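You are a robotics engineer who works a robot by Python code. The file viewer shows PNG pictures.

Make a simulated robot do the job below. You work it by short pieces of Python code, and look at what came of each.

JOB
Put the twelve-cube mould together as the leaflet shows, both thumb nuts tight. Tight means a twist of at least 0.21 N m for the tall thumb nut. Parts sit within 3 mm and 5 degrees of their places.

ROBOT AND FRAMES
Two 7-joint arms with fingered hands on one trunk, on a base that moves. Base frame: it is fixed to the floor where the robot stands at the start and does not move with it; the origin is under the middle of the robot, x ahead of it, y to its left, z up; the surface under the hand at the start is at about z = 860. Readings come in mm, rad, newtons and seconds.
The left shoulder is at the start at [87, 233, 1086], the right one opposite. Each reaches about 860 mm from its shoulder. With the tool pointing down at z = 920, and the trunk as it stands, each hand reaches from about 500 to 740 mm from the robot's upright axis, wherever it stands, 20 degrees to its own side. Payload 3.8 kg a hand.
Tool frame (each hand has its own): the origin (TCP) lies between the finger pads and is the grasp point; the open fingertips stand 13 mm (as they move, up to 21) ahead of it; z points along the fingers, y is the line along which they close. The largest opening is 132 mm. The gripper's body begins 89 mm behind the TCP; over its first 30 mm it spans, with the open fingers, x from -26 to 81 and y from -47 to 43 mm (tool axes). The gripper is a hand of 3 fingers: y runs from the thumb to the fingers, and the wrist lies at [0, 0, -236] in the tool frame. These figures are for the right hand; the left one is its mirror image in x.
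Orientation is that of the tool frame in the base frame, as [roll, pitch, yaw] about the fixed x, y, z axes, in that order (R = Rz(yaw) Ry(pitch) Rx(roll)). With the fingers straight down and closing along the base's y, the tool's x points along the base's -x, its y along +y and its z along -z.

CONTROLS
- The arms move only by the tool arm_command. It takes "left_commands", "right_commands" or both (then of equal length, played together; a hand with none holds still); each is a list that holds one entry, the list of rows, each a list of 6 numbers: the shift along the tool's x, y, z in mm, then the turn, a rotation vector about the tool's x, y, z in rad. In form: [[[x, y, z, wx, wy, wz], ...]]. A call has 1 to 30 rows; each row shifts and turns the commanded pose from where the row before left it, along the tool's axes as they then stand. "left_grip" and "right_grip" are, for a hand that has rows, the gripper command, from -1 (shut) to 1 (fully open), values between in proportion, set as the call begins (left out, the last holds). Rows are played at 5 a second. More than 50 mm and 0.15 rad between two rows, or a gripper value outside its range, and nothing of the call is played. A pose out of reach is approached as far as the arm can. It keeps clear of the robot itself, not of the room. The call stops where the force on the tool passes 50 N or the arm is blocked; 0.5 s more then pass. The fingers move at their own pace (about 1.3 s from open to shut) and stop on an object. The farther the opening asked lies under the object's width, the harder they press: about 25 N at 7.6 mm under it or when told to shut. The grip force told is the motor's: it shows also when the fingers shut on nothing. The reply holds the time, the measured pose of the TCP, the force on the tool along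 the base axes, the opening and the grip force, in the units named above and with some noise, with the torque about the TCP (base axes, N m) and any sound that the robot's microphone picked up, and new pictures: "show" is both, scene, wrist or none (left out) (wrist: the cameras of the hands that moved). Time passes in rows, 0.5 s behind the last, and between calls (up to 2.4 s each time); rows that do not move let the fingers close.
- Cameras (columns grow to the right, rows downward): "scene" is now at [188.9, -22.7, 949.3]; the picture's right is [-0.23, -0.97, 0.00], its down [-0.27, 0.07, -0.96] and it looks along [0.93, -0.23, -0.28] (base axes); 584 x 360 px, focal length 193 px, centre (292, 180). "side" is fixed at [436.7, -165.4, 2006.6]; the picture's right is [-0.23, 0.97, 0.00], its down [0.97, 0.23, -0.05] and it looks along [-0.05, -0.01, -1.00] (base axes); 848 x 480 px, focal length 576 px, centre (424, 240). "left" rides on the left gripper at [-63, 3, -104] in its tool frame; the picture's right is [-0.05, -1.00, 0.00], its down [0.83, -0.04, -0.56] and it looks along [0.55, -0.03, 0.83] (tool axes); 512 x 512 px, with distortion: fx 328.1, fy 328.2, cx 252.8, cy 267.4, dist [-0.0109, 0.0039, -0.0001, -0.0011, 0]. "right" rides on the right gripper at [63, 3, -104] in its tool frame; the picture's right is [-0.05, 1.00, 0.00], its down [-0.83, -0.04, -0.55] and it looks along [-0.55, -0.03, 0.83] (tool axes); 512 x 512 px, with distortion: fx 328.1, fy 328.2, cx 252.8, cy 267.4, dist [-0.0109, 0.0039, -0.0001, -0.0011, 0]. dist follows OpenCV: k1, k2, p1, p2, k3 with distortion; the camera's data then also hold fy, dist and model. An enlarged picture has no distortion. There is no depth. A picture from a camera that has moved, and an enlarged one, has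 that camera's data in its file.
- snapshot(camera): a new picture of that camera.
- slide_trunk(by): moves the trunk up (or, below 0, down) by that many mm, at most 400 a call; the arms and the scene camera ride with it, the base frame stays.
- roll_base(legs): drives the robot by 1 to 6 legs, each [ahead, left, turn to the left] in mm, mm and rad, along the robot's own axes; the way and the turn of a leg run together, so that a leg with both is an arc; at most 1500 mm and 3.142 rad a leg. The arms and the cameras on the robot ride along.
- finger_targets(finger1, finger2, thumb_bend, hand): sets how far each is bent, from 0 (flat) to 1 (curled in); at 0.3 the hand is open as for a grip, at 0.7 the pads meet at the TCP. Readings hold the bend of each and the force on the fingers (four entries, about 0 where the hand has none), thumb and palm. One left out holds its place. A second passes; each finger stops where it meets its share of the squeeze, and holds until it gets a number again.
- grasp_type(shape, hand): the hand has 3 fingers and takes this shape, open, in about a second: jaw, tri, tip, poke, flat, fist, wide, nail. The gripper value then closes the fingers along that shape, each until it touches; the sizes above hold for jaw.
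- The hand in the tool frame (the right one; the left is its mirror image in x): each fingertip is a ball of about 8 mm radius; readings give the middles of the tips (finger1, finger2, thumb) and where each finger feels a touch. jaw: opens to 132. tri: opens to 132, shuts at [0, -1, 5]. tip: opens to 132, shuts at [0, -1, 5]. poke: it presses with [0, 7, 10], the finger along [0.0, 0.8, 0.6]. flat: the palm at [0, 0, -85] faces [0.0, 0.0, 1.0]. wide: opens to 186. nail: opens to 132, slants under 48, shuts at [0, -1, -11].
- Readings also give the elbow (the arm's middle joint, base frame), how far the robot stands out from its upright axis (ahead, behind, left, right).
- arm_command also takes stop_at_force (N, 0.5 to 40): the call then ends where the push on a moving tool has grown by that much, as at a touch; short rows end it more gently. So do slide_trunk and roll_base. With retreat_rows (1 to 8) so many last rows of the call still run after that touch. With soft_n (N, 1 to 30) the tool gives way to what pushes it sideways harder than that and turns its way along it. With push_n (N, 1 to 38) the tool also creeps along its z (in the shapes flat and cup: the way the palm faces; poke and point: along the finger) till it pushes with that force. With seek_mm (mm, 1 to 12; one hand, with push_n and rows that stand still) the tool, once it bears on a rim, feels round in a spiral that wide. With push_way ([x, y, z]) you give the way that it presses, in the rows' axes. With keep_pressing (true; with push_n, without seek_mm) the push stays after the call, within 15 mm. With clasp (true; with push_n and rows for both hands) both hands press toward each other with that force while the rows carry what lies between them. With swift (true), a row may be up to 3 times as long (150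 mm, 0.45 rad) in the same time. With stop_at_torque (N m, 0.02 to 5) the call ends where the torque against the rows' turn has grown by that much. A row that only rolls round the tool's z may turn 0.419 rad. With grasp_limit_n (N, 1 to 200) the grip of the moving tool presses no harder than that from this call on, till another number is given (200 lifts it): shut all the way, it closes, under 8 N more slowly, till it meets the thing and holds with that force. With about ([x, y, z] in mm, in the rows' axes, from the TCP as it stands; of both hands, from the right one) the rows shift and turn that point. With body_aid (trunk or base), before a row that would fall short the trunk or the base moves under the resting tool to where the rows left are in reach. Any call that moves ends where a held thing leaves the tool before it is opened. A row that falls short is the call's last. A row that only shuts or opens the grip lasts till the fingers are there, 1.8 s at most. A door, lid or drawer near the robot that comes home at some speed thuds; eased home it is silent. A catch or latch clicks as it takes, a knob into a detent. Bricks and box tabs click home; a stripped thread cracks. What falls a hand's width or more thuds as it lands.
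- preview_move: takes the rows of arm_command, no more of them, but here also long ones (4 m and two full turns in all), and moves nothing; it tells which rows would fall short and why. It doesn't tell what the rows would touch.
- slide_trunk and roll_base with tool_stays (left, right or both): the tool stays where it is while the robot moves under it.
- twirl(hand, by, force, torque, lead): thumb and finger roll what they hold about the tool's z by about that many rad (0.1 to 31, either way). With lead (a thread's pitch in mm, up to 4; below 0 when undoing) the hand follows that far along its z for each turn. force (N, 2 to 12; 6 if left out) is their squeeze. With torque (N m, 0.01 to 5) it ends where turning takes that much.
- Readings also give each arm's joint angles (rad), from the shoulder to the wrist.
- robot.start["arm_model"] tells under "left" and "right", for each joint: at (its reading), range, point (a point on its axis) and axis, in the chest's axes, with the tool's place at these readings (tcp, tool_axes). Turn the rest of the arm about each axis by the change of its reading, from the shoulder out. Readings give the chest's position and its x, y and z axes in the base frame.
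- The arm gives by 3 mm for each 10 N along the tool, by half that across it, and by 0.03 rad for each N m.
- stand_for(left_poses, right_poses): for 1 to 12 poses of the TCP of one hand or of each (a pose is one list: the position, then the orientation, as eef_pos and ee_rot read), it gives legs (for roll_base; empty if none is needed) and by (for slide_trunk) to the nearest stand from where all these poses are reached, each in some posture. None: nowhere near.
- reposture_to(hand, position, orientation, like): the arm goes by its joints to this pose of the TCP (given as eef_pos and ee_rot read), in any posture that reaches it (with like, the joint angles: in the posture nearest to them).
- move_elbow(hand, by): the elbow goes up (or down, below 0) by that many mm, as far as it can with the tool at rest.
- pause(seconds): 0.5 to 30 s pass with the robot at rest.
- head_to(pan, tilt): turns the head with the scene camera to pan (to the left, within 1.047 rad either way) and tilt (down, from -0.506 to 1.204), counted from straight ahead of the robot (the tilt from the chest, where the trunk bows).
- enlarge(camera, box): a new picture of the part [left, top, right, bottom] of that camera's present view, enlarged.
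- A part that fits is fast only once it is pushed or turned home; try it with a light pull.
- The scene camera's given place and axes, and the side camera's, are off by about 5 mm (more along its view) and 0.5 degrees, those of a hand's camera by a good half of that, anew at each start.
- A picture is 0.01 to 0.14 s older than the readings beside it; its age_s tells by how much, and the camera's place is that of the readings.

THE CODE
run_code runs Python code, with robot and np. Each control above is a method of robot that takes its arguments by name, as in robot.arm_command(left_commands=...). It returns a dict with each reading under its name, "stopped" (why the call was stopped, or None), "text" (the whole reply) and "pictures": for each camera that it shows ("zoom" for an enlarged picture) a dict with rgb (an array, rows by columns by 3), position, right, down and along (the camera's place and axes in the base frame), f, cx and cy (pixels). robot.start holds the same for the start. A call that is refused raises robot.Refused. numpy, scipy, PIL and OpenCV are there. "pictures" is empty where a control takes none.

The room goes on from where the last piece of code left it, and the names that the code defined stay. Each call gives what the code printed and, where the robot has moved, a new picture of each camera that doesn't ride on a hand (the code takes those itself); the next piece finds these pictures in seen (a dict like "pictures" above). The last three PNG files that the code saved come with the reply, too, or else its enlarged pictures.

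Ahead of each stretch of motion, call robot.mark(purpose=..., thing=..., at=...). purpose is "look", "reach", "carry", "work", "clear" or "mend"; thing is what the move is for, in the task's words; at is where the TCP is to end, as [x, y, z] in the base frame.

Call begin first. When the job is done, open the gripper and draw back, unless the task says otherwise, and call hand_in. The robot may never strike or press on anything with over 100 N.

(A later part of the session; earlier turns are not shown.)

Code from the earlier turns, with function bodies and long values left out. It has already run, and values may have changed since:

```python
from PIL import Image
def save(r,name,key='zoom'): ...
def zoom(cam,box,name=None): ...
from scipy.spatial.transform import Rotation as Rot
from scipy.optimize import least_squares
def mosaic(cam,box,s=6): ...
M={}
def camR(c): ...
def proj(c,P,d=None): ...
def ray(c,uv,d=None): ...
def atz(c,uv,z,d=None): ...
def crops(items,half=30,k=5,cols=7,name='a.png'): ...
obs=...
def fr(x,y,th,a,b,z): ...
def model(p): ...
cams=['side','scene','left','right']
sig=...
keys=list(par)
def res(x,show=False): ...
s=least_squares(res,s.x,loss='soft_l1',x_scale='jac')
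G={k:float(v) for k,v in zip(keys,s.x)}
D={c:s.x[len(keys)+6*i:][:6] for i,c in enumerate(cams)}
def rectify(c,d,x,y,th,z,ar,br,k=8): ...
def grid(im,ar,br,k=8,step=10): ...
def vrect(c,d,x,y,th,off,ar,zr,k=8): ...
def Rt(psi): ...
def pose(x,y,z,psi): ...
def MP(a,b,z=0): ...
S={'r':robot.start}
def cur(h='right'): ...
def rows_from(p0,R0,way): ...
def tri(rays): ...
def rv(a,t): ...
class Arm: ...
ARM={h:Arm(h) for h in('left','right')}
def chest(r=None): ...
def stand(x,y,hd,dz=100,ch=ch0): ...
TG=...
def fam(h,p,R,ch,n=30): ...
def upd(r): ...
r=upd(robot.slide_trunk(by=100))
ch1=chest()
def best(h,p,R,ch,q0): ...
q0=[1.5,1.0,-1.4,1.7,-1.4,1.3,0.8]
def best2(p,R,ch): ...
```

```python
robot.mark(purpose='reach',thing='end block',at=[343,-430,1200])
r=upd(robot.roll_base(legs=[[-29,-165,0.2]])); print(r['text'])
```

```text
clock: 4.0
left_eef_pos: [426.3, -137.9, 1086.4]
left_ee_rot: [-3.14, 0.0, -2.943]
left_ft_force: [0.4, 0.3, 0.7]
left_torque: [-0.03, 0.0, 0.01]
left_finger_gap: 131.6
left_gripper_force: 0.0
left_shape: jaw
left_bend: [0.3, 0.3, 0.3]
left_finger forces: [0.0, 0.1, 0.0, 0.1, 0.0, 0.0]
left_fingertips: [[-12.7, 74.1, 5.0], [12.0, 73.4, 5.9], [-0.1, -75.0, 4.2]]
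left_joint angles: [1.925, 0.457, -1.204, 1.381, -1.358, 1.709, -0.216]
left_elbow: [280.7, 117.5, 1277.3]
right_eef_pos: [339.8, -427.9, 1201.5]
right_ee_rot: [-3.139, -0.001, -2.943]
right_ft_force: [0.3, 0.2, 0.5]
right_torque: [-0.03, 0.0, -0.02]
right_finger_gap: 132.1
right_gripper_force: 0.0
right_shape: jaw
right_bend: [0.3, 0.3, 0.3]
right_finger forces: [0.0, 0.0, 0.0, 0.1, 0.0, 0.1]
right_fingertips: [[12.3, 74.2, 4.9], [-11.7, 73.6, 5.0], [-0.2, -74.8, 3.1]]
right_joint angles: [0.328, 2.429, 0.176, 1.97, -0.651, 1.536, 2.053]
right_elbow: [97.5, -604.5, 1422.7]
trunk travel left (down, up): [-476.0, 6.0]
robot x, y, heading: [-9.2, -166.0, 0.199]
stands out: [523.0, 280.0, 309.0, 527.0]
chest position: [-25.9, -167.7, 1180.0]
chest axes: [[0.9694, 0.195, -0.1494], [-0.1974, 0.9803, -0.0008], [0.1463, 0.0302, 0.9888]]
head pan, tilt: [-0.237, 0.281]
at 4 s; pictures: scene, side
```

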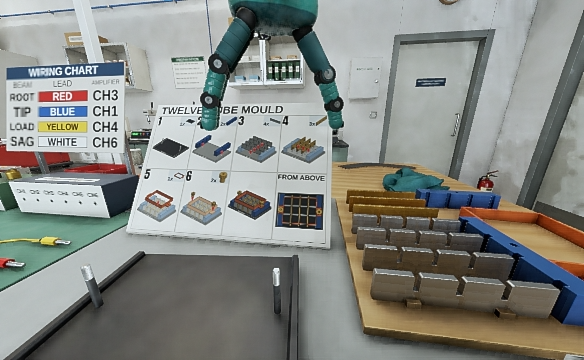

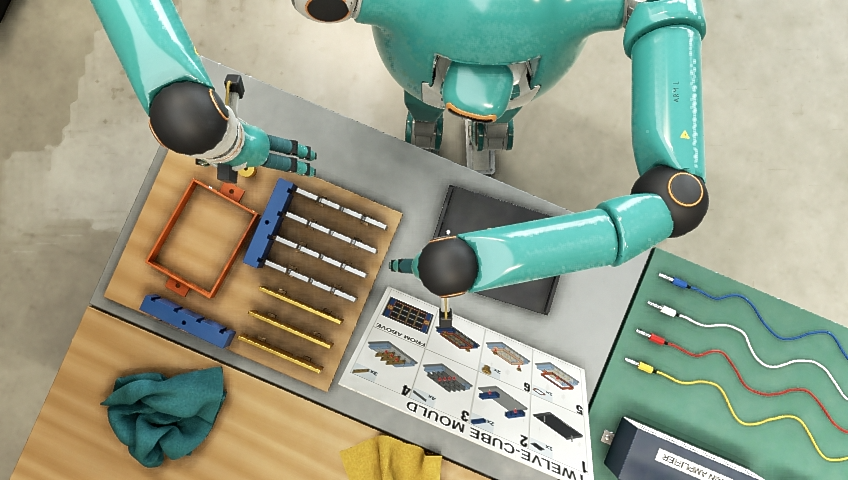

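```python
M['right2']=mosaic('right',[60,30,512,330],4)
M['left2']=mosaic('left',[0,120,512,400],4)
ch=chest()
A=ARM['right']
for nm,p,psi in (('preA',(416,-474,990),4.54),('A',(416,-474,910),4.54),('l1',(359,-342,910),2.97),('l1up',(359,-342,990),2.97),('sRup',(358,-135,990),4.635),('n1',(309,-628,905),3.8)):
    print(nm)
    for q1 in (0.5,0.9,1.2,1.5,1.8,2.1):
      for q3 in (-q1+.3,-q1-.3):
        q,e,pts=A.ik(np.array(p,float),Rt(psi),[q1,1.3,q3,2.1,-1.4,1.3,0],ch)
        if e<1: print('  ',q.round(2),pts[3].round())
Image.fromarray(M['right2']['rgb']).save('a.png')
Image.fromarray(M['left2']['rgb']).save('b.png')
```

```text
preA
   [ 0.65  1.53 -0.31  2.05 -1.5   1.72 -0.51] [ 207. -683. 1181.]
   [ 0.82  1.65 -0.56  2.06 -1.43  1.57 -0.53] [ 202. -683. 1222.]
   [ 0.83  1.66 -0.58  2.06 -1.43  1.57 -0.53] [ 202. -683. 1224.]
   [ 1.15  1.73 -0.98  2.08 -1.38  1.45 -0.54] [ 200. -678. 1256.]
   [ 1.08  1.72 -0.89  2.07 -1.39  1.47 -0.54] [ 200. -679. 1251.]
   [ 1.44  1.76 -1.31  2.08 -1.37  1.39 -0.56] [ 199. -674. 1273.]
   [ 1.36  1.75 -1.23  2.08 -1.37  1.41 -0.55] [ 199. -675. 1269.]
   [ 1.74  1.76 -1.65  2.09 -1.36  1.34 -0.57] [ 199. -670. 1288.]
   [ 1.66  1.76 -1.57  2.09 -1.36  1.35 -0.56] [ 199. -671. 1284.]
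   [ 2.04  1.75 -2.    2.08 -1.34  1.29 -0.58] [ 199. -664. 1304.]
   [ 1.96  1.76 -1.9   2.08 -1.35  1.3  -0.58] [ 199. -666. 1299.]
   [ 2.33  1.71 -2.33  2.07 -1.31  1.22 -0.6 ] [ 199. -656. 1323.]
A
   [ 0.53  1.45 -0.4   2.05 -1.67  1.58 -0.52] [ 203. -684. 1146.]
   [ 0.71  1.58 -0.67  2.06 -1.6   1.43 -0.51] [ 207. -683. 1190.]
   [ 0.71  1.58 -0.67  2.06 -1.6   1.43 -0.51] [ 207. -683. 1190.]
   [ 1.03  1.66 -1.08  2.07 -1.54  1.29 -0.51] [ 212. -677. 1228.]
   [ 0.95  1.65 -0.97  2.07 -1.55  1.32 -0.51] [ 211. -679. 1221.]
   [ 1.31  1.69 -1.4   2.08 -1.52  1.21 -0.51] [ 216. -671. 1250.]
   [ 1.23  1.68 -1.31  2.08 -1.52  1.23 -0.51] [ 215. -673. 1244.]
   [ 1.59  1.69 -1.73  2.08 -1.49  1.14 -0.52] [ 220. -664. 1269.]
   [ 1.52  1.69 -1.65  2.08 -1.5   1.16 -0.52] [ 219. -666. 1264.]
   [ 1.87  1.66 -2.06  2.07 -1.47  1.06 -0.53] [ 225. -655. 1289.]
   [ 1.8   1.67 -1.98  2.07 -1.48  1.08 -0.53] [ 224. -657. 1284.]
   [ 2.1   1.61 -2.36  2.06 -1.42  0.97 -0.54] [ 232. -642. 1311.]
l1
   [ 0.82  1.18 -0.64  2.29 -1.76  1.75  1.54] [ 272. -624. 1099.]
   [ 0.93  1.26 -0.8   2.3  -1.72  1.63  1.56] [ 277. -629. 1133.]
   [ 0.96  1.28 -0.84  2.3  -1.71  1.61  1.57] [ 278. -630. 1140.]
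   [ 1.18  1.37 -1.12  2.31 -1.67  1.44  1.59] [ 284. -629. 1187.]
   [ 1.15  1.36 -1.08  2.31 -1.67  1.46  1.58] [ 283. -629. 1181.]
   [ 1.43  1.41 -1.42  2.31 -1.63  1.3   1.6 ] [ 289. -621. 1228.]
   [ 1.39  1.4  -1.37  2.31 -1.64  1.32  1.6 ] [ 288. -623. 1222.]
   [ 1.69  1.41 -1.74  2.31 -1.61  1.16  1.61] [ 293. -608. 1266.]
   [ 1.65  1.41 -1.68  2.32 -1.61  1.19  1.6 ] [ 292. -611. 1259.]
   [ 1.96  1.36 -2.06  2.31 -1.57  1.    1.61] [ 296. -587. 1306.]
   [ 1.9   1.37 -1.99  2.31 -1.58  1.04  1.61] [ 295. -592. 1297.]
   [ 2.2   1.25 -2.37  2.3  -1.51  0.81  1.6 ] [ 299. -553. 1349.]
l1up
   [ 1.01  1.25 -0.58  2.3  -1.51  1.82  1.6 ] [ 288. -622. 1150.]
   [ 1.1   1.33 -0.71  2.31 -1.48  1.73  1.59] [ 285. -628. 1177.]
   [ 1.14  1.35 -0.76  2.31 -1.47  1.7   1.59] [ 284. -629. 1186.]
   [ 1.34  1.44 -1.02  2.32 -1.43  1.55  1.57] [ 279. -630. 1228.]
   [ 1.32  1.43 -1.    2.32 -1.44  1.56  1.57] [ 279. -630. 1225.]
   [ 1.59  1.48 -1.32  2.32 -1.4   1.42  1.55] [ 274. -626. 1265.]
   [ 1.56  1.48 -1.29  2.32 -1.41  1.44  1.55] [ 275. -627. 1261.]
   [ 1.86  1.49 -1.65  2.32 -1.37  1.3   1.53] [ 269. -618. 1300.]
   [ 1.82  1.49 -1.61  2.32 -1.38  1.32  1.53] [ 270. -619. 1295.]
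   [ 2.14  1.46 -1.99  2.32 -1.34  1.17  1.5 ] [ 264. -603. 1336.]
   [ 2.09  1.47 -1.93  2.32 -1.34  1.19  1.5 ] [ 265. -607. 1329.]
   [ 2.4   1.38 -2.32  2.31 -1.27  1.01  1.45] [ 257. -580. 1377.]
sRup
   [ 1.42  0.64 -0.94  1.97 -1.64  1.86  0.26] [ 381. -421. 1143.]
   [ 1.44  0.66 -0.95  1.97 -1.63  1.84  0.26] [ 382. -423. 1148.]
   [ 1.48  0.69 -1.01  1.97 -1.59  1.78  0.27] [ 383. -426. 1164.]
   [ 1.57  0.73 -1.12  1.97 -1.54  1.68  0.27] [ 384. -431. 1192.]
   [ 1.58  0.74 -1.13  1.97 -1.53  1.67  0.26] [ 384. -431. 1195.]
   [ 1.72  0.79 -1.3   1.97 -1.45  1.52  0.25] [ 381. -433. 1238.]
   [ 1.71  0.78 -1.29  1.97 -1.46  1.53  0.25] [ 382. -433. 1236.]
   [ 1.89  0.81 -1.5   1.98 -1.36  1.35  0.22] [ 372. -428. 1285.]
   [ 1.88  0.81 -1.49  1.98 -1.36  1.36  0.23] [ 373. -428. 1282.]
   [ 2.05  0.81 -1.7   1.98 -1.26  1.2   0.18] [ 359. -417. 1327.]
   [ 2.05  0.81 -1.7   1.98 -1.26  1.2   0.18] [ 359. -417. 1327.]
   [ 2.2   0.78 -1.88  1.97 -1.15  1.05  0.12] [ 343. -400. 1363.]
n1
   [-0.6   1.35  0.64  2.1  -1.69  1.55 -0.23] [  26. -725. 1151.]
   [ 0.18  2.3  -0.84  2.14 -1.09  0.62 -0.43] [ 123. -645. 1375.]
   [ 0.25  2.28 -0.88  2.14 -1.13  0.65 -0.4 ] [ 118. -650. 1370.]
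   [ 0.72  2.2  -1.23  2.16 -1.31  0.81 -0.31] [  91. -677. 1340.]
   [ 0.62  2.21 -1.16  2.16 -1.28  0.79 -0.32] [  95. -673. 1345.]
   [ 1.1   2.18 -1.55  2.16 -1.4   0.92 -0.28] [  75. -690. 1317.]
   [ 1.05  2.18 -1.5   2.16 -1.39  0.91 -0.28] [  77. -688. 1321.]
   [ 1.49  2.19 -1.87  2.16 -1.48  1.03 -0.26] [  61. -700. 1293.]
   [ 1.44  2.19 -1.83  2.16 -1.47  1.01 -0.26] [  63. -699. 1296.]
   [ 1.89  2.25 -2.18  2.15 -1.57  1.16 -0.26] [  46. -707. 1259.]
   [ 1.85  2.24 -2.15  2.15 -1.56  1.15 -0.26] [  47. -707. 1263.]
   [ 2.31  2.4  -2.43  2.13 -1.7   1.39 -0.28] [  27. -710. 1198.]
at 4 s; pictures: a.png
```

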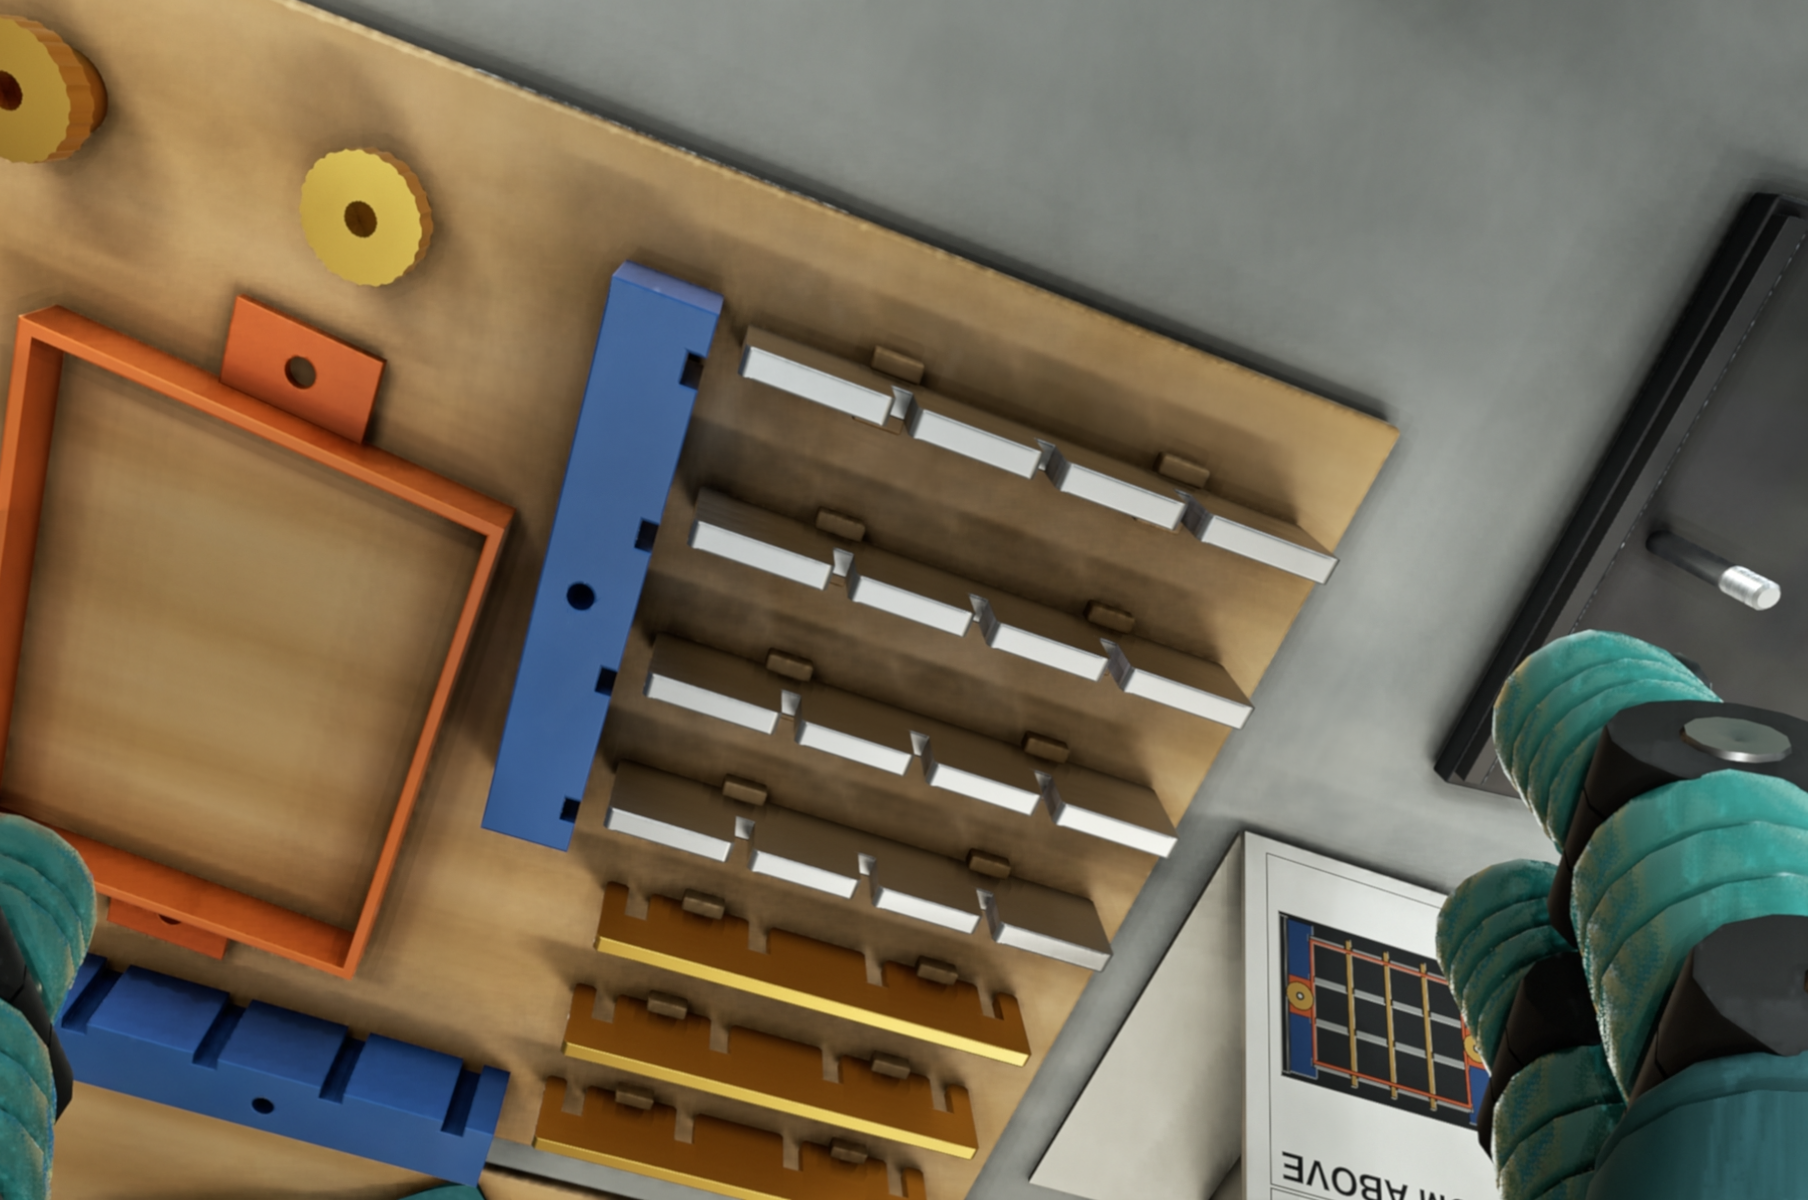

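```python
robot.mark(purpose='reach',thing='end block',at=[416,-476,990])
P=pose(416,-476,990,4.54)
r=upd(robot.reposture_to(hand='right',position=P[:3],orientation=P[3:],like=[1.4,1.75,-1.27,2.08,-1.37,1.4,-0.55])); print(r['text'])
M['right3']=mosaic('right',[0,0,512,400],3)
Image.fromarray(M['right3']['rgb']).save('a.png')
```

```text
clock: 7.7
left_eef_pos: [425.7, -138.6, 1086.2]
left_ee_rot: [3.141, 0.0, -2.943]
left_ft_force: [0.3, 0.3, -0.3]
left_torque: [0.02, 0.02, -0.03]
left_finger_gap: 131.6
left_gripper_force: 0.1
left_shape: jaw
left_bend: [0.3, 0.3, 0.3]
left_finger forces: [0.1, 0.0, 0.1, 0.0, 0.0, 0.1]
left_fingertips: [[-12.7, 74.1, 5.0], [12.0, 73.4, 5.9], [-0.1, -75.0, 4.2]]
left_joint angles: [1.916, 0.454, -1.208, 1.375, -1.36, 1.705, -0.222]
left_elbow: [280.8, 117.8, 1275.0]
right_eef_pos: [416.3, -477.3, 990.1]
right_ee_rot: [-3.138, -0.001, -0.171]
right_ft_force: [-0.4, -0.1, -1.3]
right_torque: [0.0, 0.01, 0.02]
right_finger_gap: 132.1
right_gripper_force: 0.1
right_shape: jaw
right_bend: [0.3, 0.3, 0.3]
right_finger forces: [0.0, 0.0, 0.0, 0.0, 0.1, 0.0]
right_fingertips: [[12.3, 74.2, 4.9], [-11.7, 73.6, 5.0], [-0.2, -74.8, 3.1]]
right_joint angles: [1.33, 1.754, -1.197, 2.08, -1.372, 1.405, -0.557]
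right_elbow: [195.2, -677.1, 1266.2]
trunk travel left (down, up): [-476.0, 6.0]
robot x, y, heading: [-9.2, -166.4, 0.199]
stands out: [523.0, 280.0, 308.0, 618.0]
chest position: [-26.2, -169.0, 1180.1]
chest axes: [[0.9704, 0.1955, -0.1417], [-0.1974, 0.9803, 0.0001], [0.1389, 0.0279, 0.9899]]
head pan, tilt: [-0.237, 0.281]
at 8 s; pictures: scene, side, a.png
```

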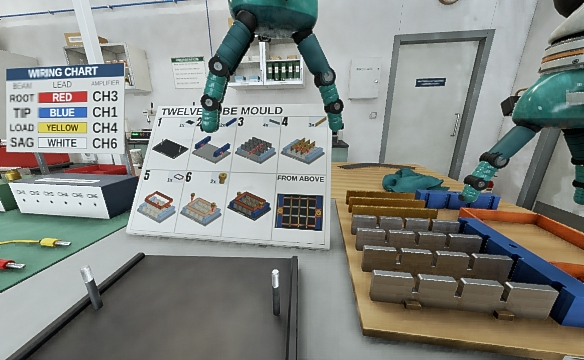

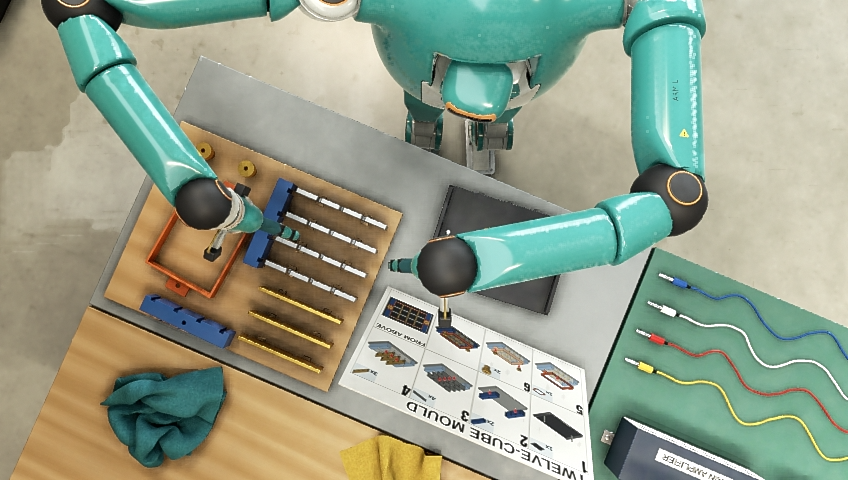

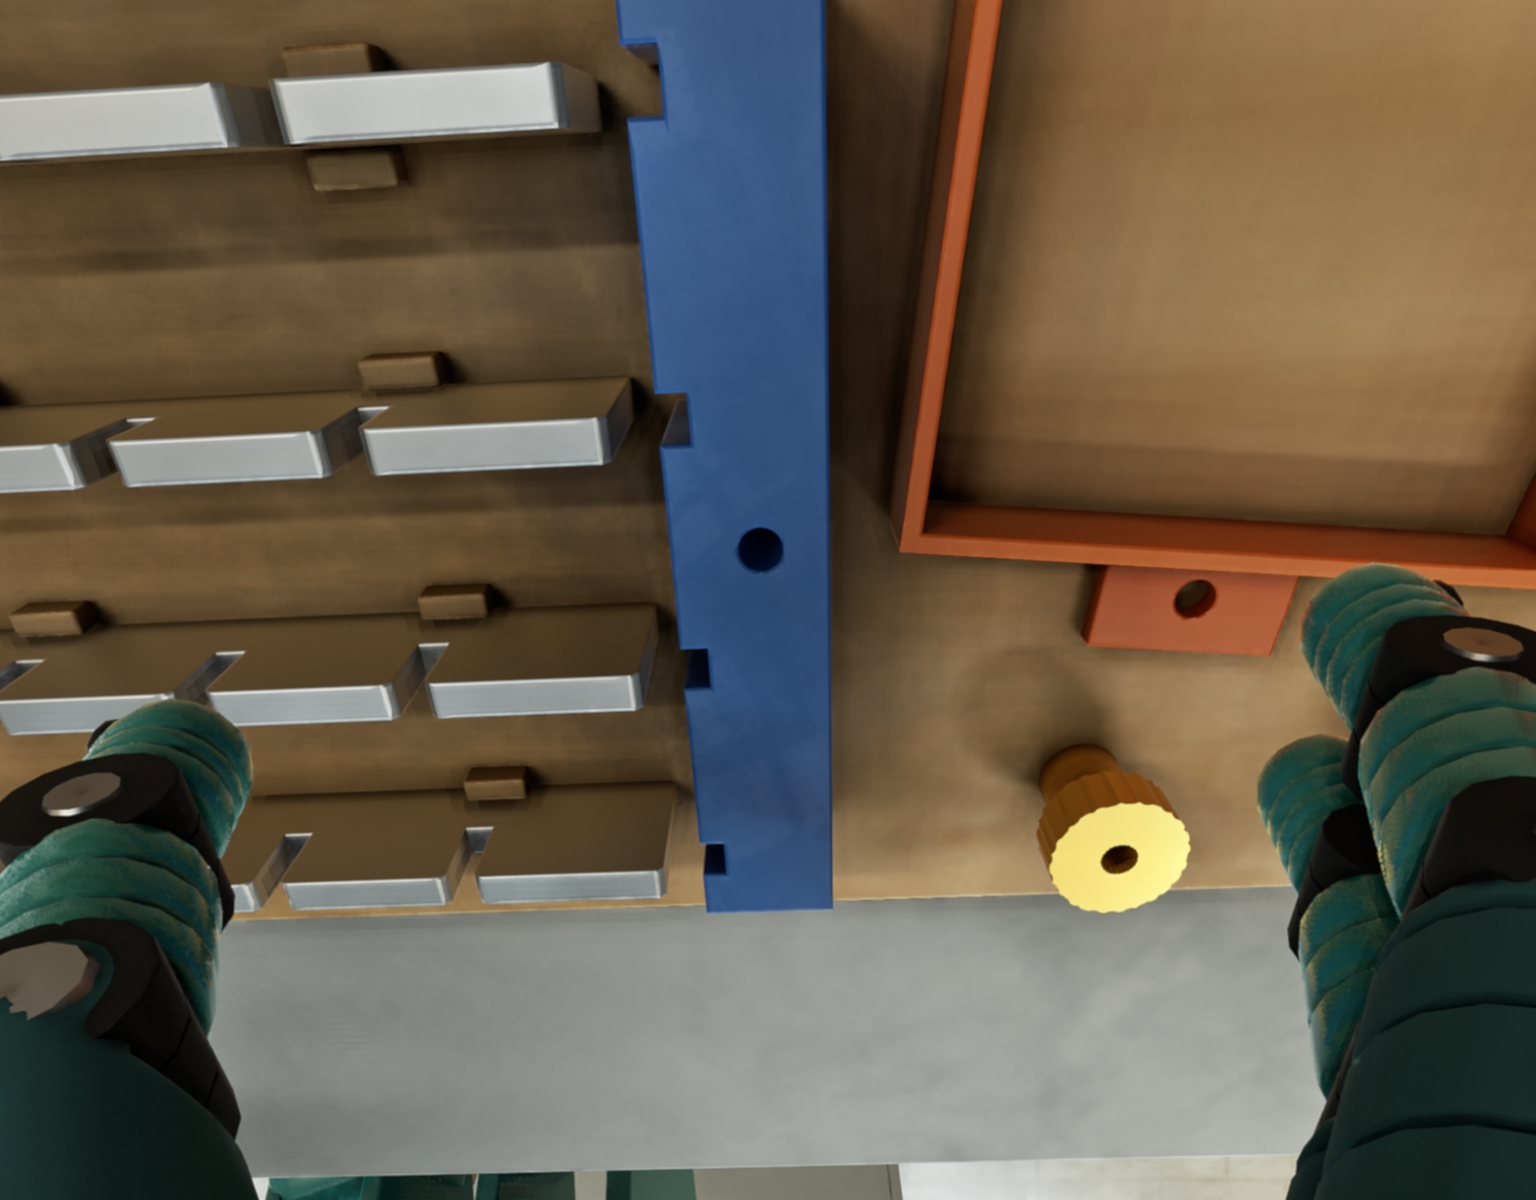

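```python
p,R=cur(); c=M['right3']; print(R.T@(c['position']-p), (R.T@camR(c)).round(4))
r0=robot.start; R=Rot.from_euler('xyz',r0['right_ee_rot']).as_matrix(); c=M['right']; print(R.T@(c['position']-r0['right_eef_pos']),(R.T@camR(c)).round(4))
obs['right1']={'Ah':(338,542),'A1':(277,267),'A2':(380,275),'A3':(315,756),'A4':(398,763),'n2':(51,263),'lug':(63,388),'F2':(266,492),'F3':(254,902),'Bh':(203,1027),'B3':(414,1070),'sR':(1457,335),'T1':(1087,233),'T2':(886,1055)}
obs['right2']={'Ah':(580.5,596),'A1':(612,276),'A2':(720,313),'A3':(482,827),'A4':(568,851),'n2':(360,218),'lug':(301,371),'F1':(20,317),'F2':(503,530),'F3':(353,978),'Bh':(263,1105),'sR':(1767,596),'T1':(1399,430)}
obs['right3']={'Ah':(760,549.5),'A1':(833,908),'A2':(707,912),'n2':(1120,859),'lug':(1194,598),'F2':(900,551)}
new=[]
for c in('scene1','left2'):
    P=model(G)
    for n in P:
        uv=proj(M[c],P[n],D[M[c]['cam']])[0]; h,w=M[c]['rgb'].shape[:2]
        if 0<uv[0]<w and 0<uv[1]<h and n[0] in'sArF' : new.append((c[:2]+':'+n,M[c]['rgb'],uv.round())); print(c,n,uv.round())
crops([(c[-2:]+':'+n,M[c]['rgb'],uv) for c in('right1','right2','right3') for n,uv in obs[c].items()]+new,half=24,k=5,cols=8)
```

```text
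[  62.679     2.9237 -104.7486] [[-0.0537 -0.8307 -0.5541]
 [ 0.9986 -0.0445 -0.0301]
 [ 0.0003 -0.5549  0.8319]]
[  62.2925    3.125  -104.723 ] [[-0.0516 -0.8314 -0.5533]
 [ 0.9987 -0.0429 -0.0287]
 [ 0.0001 -0.554   0.8325]]
scene1 sR [1378.  562.]
scene1 sL [118. 710.]
scene1 sRb [1351.  803.]
scene1 sLb [187. 977.]
scene1 rRf [1278.  477.]
scene1 Ah [2277.  306.]
scene1 A2 [2647.  494.]
scene1 A3 [2042.  193.]
scene1 A4 [1967.  195.]
scene1 A1b [2695.  631.]
scene1 A2b [2581.  637.]
scene1 F2 [2375.  364.]
scene1 F3 [1919.  148.]
scene1 F4 [2251.  152.]
left2 sR [925. 421.]
left2 sRb [937. 321.]
left2 sLb [32. 36.]
left2 rRn [921. 637.]
left2 A2 [2021.  720.]
left2 A1b [2009.  668.]
left2 A2b [1936.  635.]
at 8 s; pictures: a.png
```

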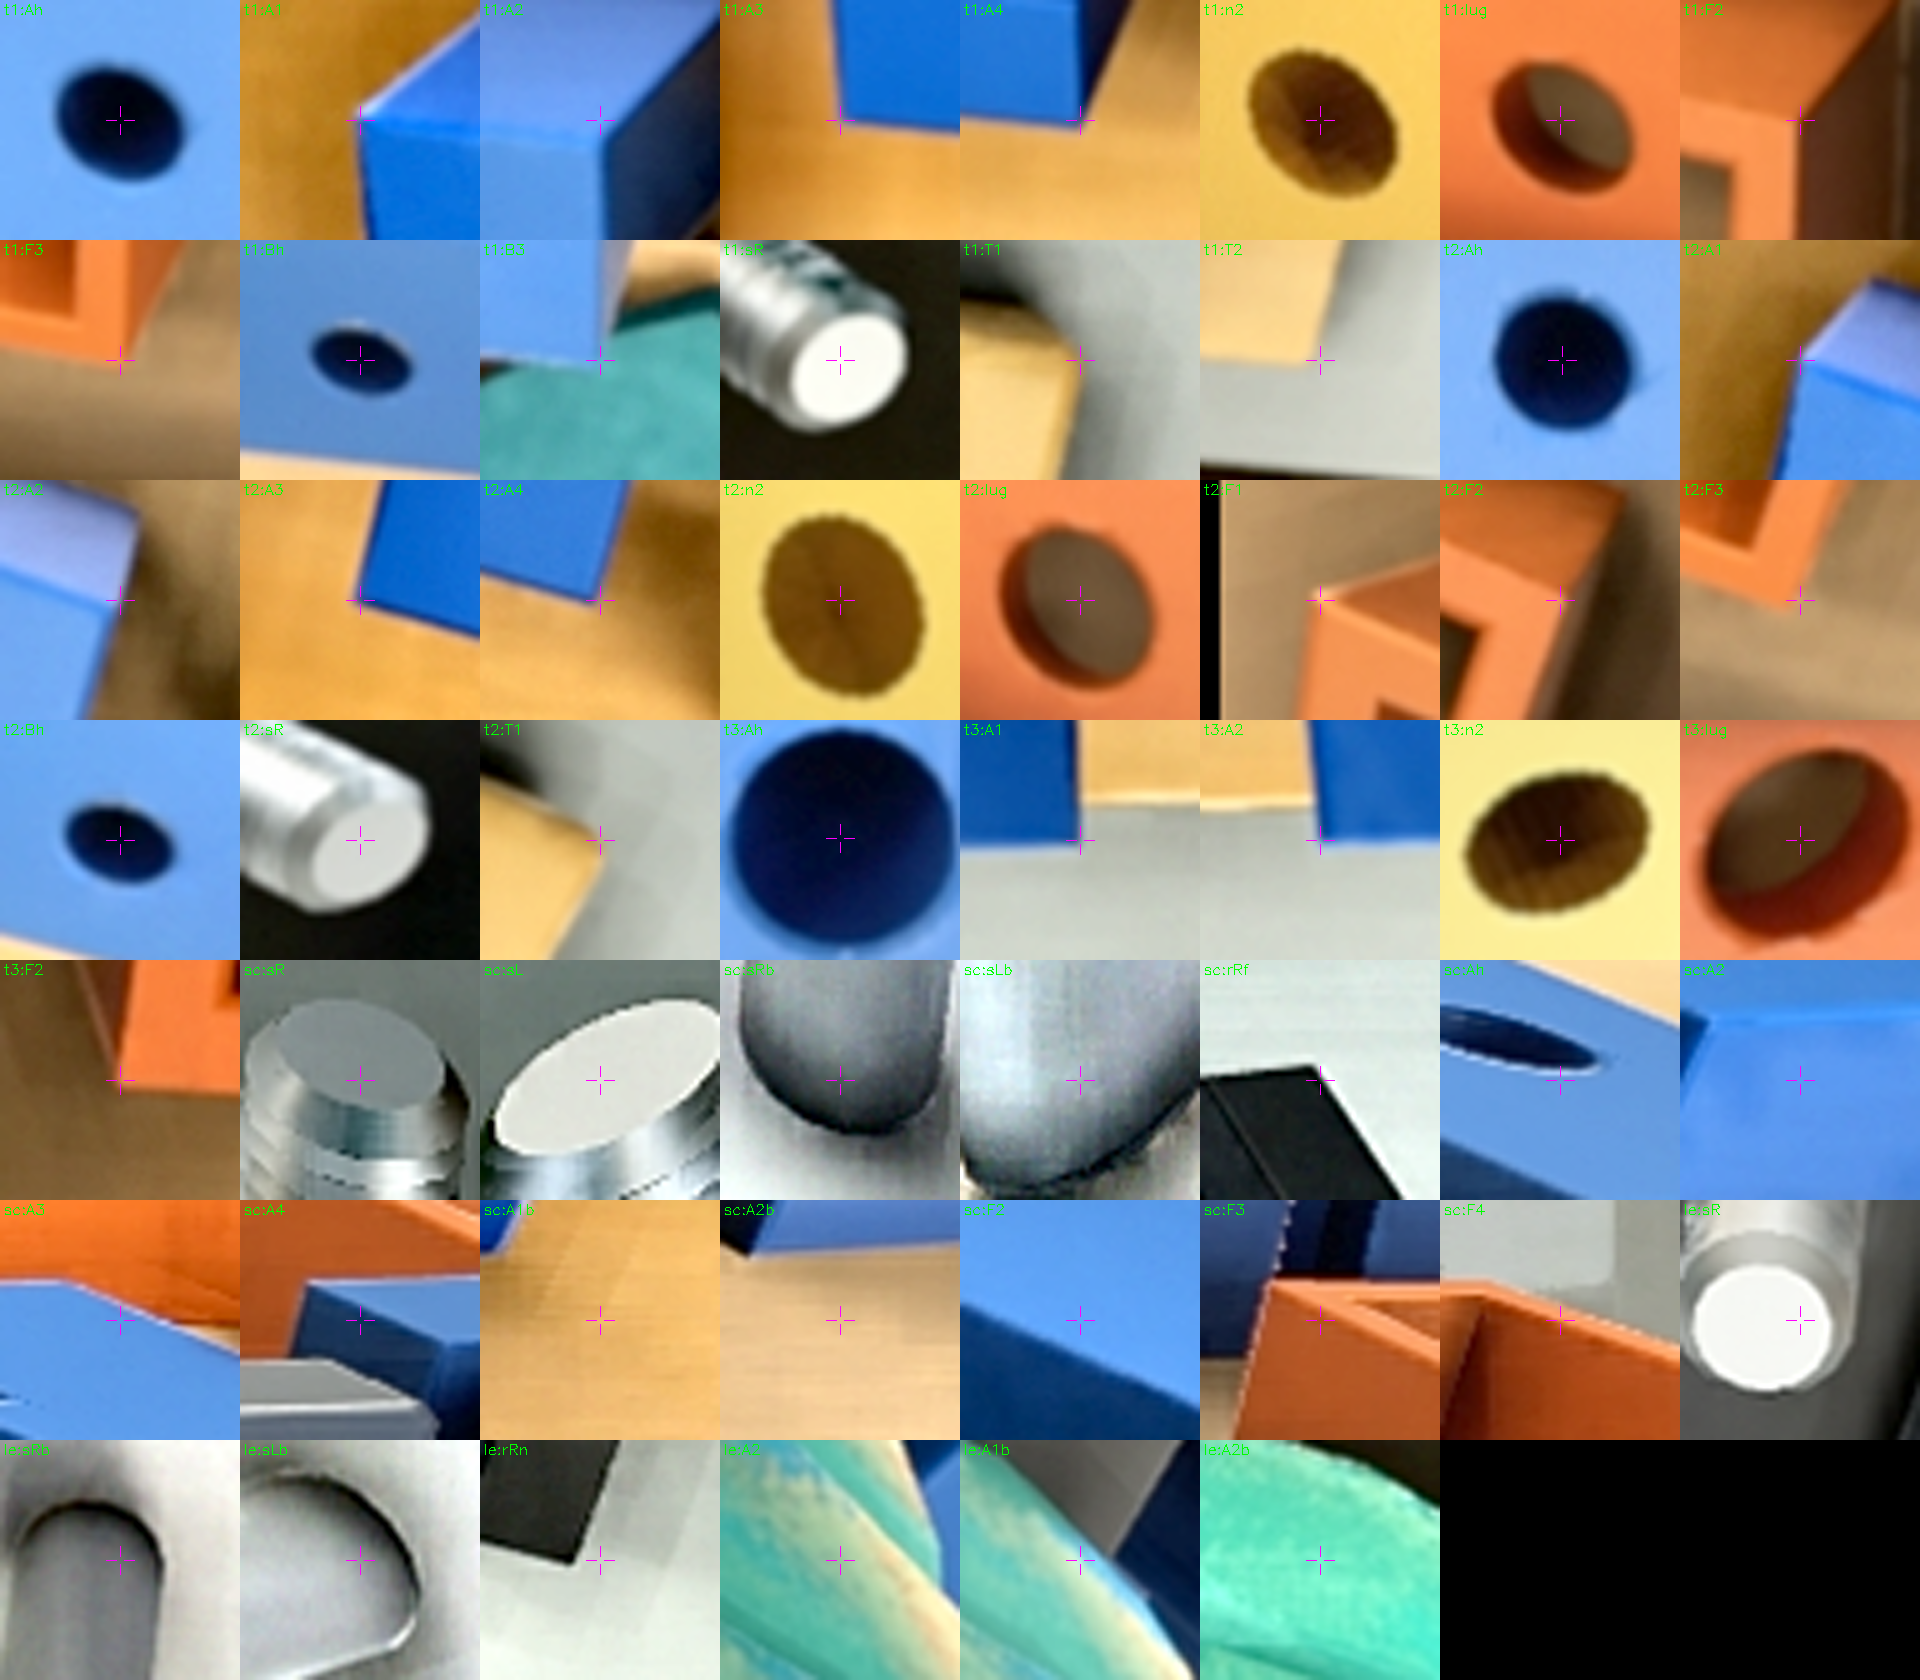

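```python
fix={'right1':{'Ah':(0,.6),'A2':(1,3),'A4':(0,1.5),'n2':(.6,.8),'lug':(.6,1.4),'F2':(0,0),'F3':(0.5,1.5),'B3':(0,1.5),'sR':(1.4,1.4),'T2':(-2.5,1),'A3':(0,1),'T1':(1,0)},
'right2':{'Ah':(.2,.6),'A2':(0,1.5),'A3':(-1,0.5),'A4':(-1,1),'n2':(.6,1.2),'lug':(-.4,1.6),'F1':(-1.5,-1.5),'F2':(1.5,0),'F3':(-2.5,3),'Bh':(0,.8),'sR':(1.4,2.2),'T1':(1.5,2)},
'right3':{'Ah':(.4,0),'A1':(0,1.5),'A2':(0,1),'n2':(-.5,.5),'lug':(1.2,.8),'F2':(-1,1.2)}}
for c in fix:
    for n,d in fix[c].items(): obs[c][n]=(obs[c][n][0]+d[0],obs[c][n][1]+d[1])
obs['scene1']={'sR':(1378.2,556.8),'sL':(120,709.4),'rRf':(1277,474),'Ah':(2266.5,297.5),'A2':(2629,481.5),'A3':(2032,185),'A4':(1956.5,187),'A2b':(2563,624.5),'F3':(1909.5,140)}
obs['left2']={'sR':(917.5,422.4),'rRn':(915.6,638)}
views=list(obs)
PRI={'Lb':(176,.3),'Hb':(40,.2),'zT':(872,3)}
def comp(d,e): return d+e
def res2(x,show=False):
    p=dict(zip(keys,x[:len(keys)])); P=model(p); r=[(p[k]-v)/sg for k,(v,sg) in PRI.items()]
    dd={c:x[len(keys)+6*i:][:6] for i,c in enumerate(cams)}
    for c in cams: r+=list(dd[c]/np.array(sig[c]))
    for j,v in enumerate(views):
        e=x[len(keys)+24+6*j:][:6]; r+=list(e/np.array([.2,.2,.2,.0005,.0005,.0005]))
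        for n,uv in obs[v].items():
            er=proj(M[v],P[n],dd[M[v]['cam']]+e)[0]-uv; w=3 if n[0]=='T' or n[-1]=='b' else (0.6 if n in('Ah','Bh','n2','lug','sR','sL') else 1.2)
            r+=list(er/w)
            if show and np.abs(er).max()>2: print(v,n,er.round(1))
        if show: print(v,e)
    return np.array(r)
s2=least_squares(res2,np.r_[s.x,np.zeros(6*len(views))],loss='soft_l1',x_scale='jac'); res2(s2.x,True)
sd=np.sqrt(np.diag(np.linalg.inv(s2.jac.T@s2.jac)))
G={k:float(v) for k,v in zip(keys,s2.x)}; D={c:s2.x[len(keys)+6*i:][:6] for i,c in enumerate(cams)}
print({k:(round(G[k],3),round(float(sd[i]),3)) for i,k in enumerate(keys)})
for i,c in enumerate(cams): print(c,D[c],sd[len(keys)+6*i:][:6])
```

```text
side A2 [2.  0.1]
side [ 0.0039 -0.0055 -0.0014 -0.     -0.      0.    ]
right rRf [-2.7 -0.2]
right A1b [ 1.6 -2.5]
right [-0.3031 -0.0223 -1.1706  0.0001 -0.0021 -0.0001]
left sRb [-0.3  2.6]
left [-0.302  -0.0149 -0.0005  0.0001 -0.0003  0.    ]
scene T1 [ 0.3 -4.5]
scene sLb [2.3 0.1]
scene sRb [-4.1  0.2]
scene [ 0.0475 -0.0523 -0.0156  0.0001 -0.0001 -0.    ]
right1 [0.2095 0.0603 0.08   0.     0.0006 0.001 ]
right2 [ 0.0167  0.0224  0.0313 -0.0001  0.0002 -0.0007]
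right3 [ 0.0021 -0.0546  0.109   0.0001 -0.0001  0.    ]
scene1 [-0.0508  0.0544  0.0124 -0.0001  0.0001  0.    ]
left2 [ 0.3641  0.0208  0.0091 -0.0001  0.0004  0.    ]
{'mx': (365.764, 0.829), 'my': (-30.362, 0.549), 'mth': (1.494, 0.002), 'S': (211.629, 0.339), 'zS': (933.346, 1.63), 'Ro': (128.774, 0.253), 'Rl': (89.781, 0.187), 'zR': (884.225, 1.647), 'zB': (876.693, 1.681), 'zT': (873.249, 1.644), 'Ax': (415.951, 0.249), 'Ay': (-476.376, 0.245), 'Ath': (1.398, 0.002), 'Bx': (636.187, 0.579), 'By': (-584.458, 0.662), 'Bth': (2.935, 0.003), 'ao': (12.84, 0.143), 'ai': (16.955, 0.141), 'Lb': (175.698, 0.286), 'Hb': (40.049, 0.196), 'n1x': (308.842, 0.661), 'n1y': (-630.337, 0.603), 'n2x': (324.303, 0.368), 'n2y': (-541.582, 0.33), 'zN': (909.552, 1.642), 'Fx': (473.448, 0.472), 'Fy': (-597.379, 0.449), 'Fth': (-0.278, 0.002), 'Fl': (185.568, 0.395), 'Fw': (143.983, 0.358), 'zF': (897.272, 1.666), 'zL': (879.52, 1.662), 'Tx': (483.591, 0.537), 'Ty': (-498.033, 0.552), 'Tth': (-0.173, 0.002), 'Tl': (377.875, 0.914), 'Tw': (477.666, 1.083)}
side [ 1.692  -2.6009 -2.3219 -0.0018 -0.0006  0.0037] [1.9595 2.3008 2.1401 0.0021 0.0018 0.0022]
scene [-1.2573  0.7725 -3.2501 -0.0024  0.0009  0.0029] [0.8337 1.6144 0.8924 0.0013 0.0021 0.0009]
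left [0.9446 0.6113 2.5674 0.0035 0.0038 0.005 ] [0.9552 1.1911 1.5311 0.0026 0.003  0.0028]
right [-0.36    0.527   0.8848  0.0049  0.0004 -0.0042] [0.4489 0.9517 1.3967 0.0012 0.0015 0.0019]
at 8 s; pictures: none, as the robot has not moved
```

```python
from scipy.spatial.transform import Slerp
from scipy.interpolate import CubicSpline
def gv(mm): return float(np.clip(2*mm/132-1,-1,1))
def line(p0,R0,p1,R1,n,ease=True):
    w=Rot.from_matrix(R0.T@R1).as_rotvec(); out=[]
    for i in range(1,n+1):
        t=i/n
        if ease and n>2: t=0.5*t+0.5*(3*t*t-2*t**3)
        out.append((np.array(p0)+(np.array(p1,float)-p0)*t,R0@Rot.from_rotvec(w*t).as_matrix()))
    return out
def brief(r,h='right'):
    k=lambda n:r.get(h+'_'+n)
    print('t',r['clock'],'stop:',r['stopped'],'| pos',k('eef_pos'),'rot',k('ee_rot'),'F',k('ft_force'),'T',k('torque'),'gap',k('finger_gap'),'gf',k('gripper_force'))
    print('   q',k('joint angles'),'elb',k('elbow'),'tips',k('fingertips'),'ff',k('finger forces'))
    known=('clock','left_','right_','trunk travel','robot x','stands out','chest','head pan')
    for l in r['text'].split('\n'):
        if not l.startswith(known) or 'mean' in l or 'touch' in l: print('   >',l)
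def Ry(t): return rv([0,1,0],t)
def Rx(t): return rv([1,0,0],t)
pl,Rl=cur('left'); pr,Rr=cur()
Lp=np.array([385,240,1010.]); LR=Rt(3.065)@Ry(0.35)
Ac=fr(G['Ax'],G['Ay'],G['Ath'],2.06,0,0)
psiA=G['Ath']+np.pi
tgt=Ac+np.array([np.cos(G['Ath']),np.sin(G['Ath']),0])*1.0+[0,0,938]
n=14
lrows=rows_from(pl,Rl,line(pl,Rl,Lp,LR,n)); rrows=rows_from(pr,Rr,line(pr,Rr,tgt,Rt(psiA),n))
pv=robot.preview_move(left_commands=[lrows],right_commands=[rrows]); print(pv['text'])
if 'every row' in pv['text']:
    robot.mark(purpose='reach',thing='end block',at=[float(v) for v in tgt])
    r=upd(robot.arm_command(left_commands=[lrows],right_commands=[rrows],right_grip=gv(38))); brief(r); brief(r,'left')
    zoom('scene',[440,120,584,290],'a')
    M['t']=mosaic('right',[60,100,460,450],3); Image.fromarray(M['t']['rgb']).save('b.png')
```

```text
every row is in reach
left fingertips at the last pose, as now bent (base frame): [[312.0, 255.0, 1002.0], [310.0, 233.0, 1010.0], [460.0, 233.0, 1007.0]]
right fingertips at the last pose, as now bent (base frame): [[416.0, -547.0, 933.0], [392.0, -543.0, 933.0], [430.0, -399.0, 934.0]]
t 10.9 stop: None | pos [417.2, -472.9, 938.5] rot [3.138, -0.003, -0.173] F [-0.1, 1.7, 0.5] T [-0.01, -0.02, -0.01] gap 38.0 gf 0.0
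   q [1.239, 1.696, -1.241, 2.086, -1.478, 1.304, -0.515] elb [212.2, -673.3, 1252.3] tips [[12.5, 27.0, 4.9], [-11.9, 27.4, 4.8], [0.2, -28.9, 4.0]] ff [0.0, 0.0, 0.1, 0.0, 0.0, 0.0]
   > left joints allow a turn about the tool's z of: [3.142, -2.967]
   > right joints allow a turn about the tool's z of: [3.491, -2.443]
t 10.9 stop: None | pos [384.2, 240.4, 1011.5] rot [3.138, -0.354, -1.646] F [0.6, 0.7, 0.0] T [-0.01, 0.0, 0.0] gap 131.6 gf 0.0
   q [1.375, 1.368, -1.115, 1.504, -1.121, 1.534, 0.176] elb [93.7, 367.2, 1221.4] tips [[-12.7, 74.1, 5.0], [12.0, 73.4, 5.9], [-0.1, -75.0, 4.2]] ff [0.0, 0.0, 0.1, 0.1, 0.0, 0.0]
   > left joints allow a turn about the tool's z of: [3.142, -2.967]
   > right joints allow a turn about the tool's z of: [3.491, -2.443]
at 11 s; pictures: scene, side, a.png, b.png
```

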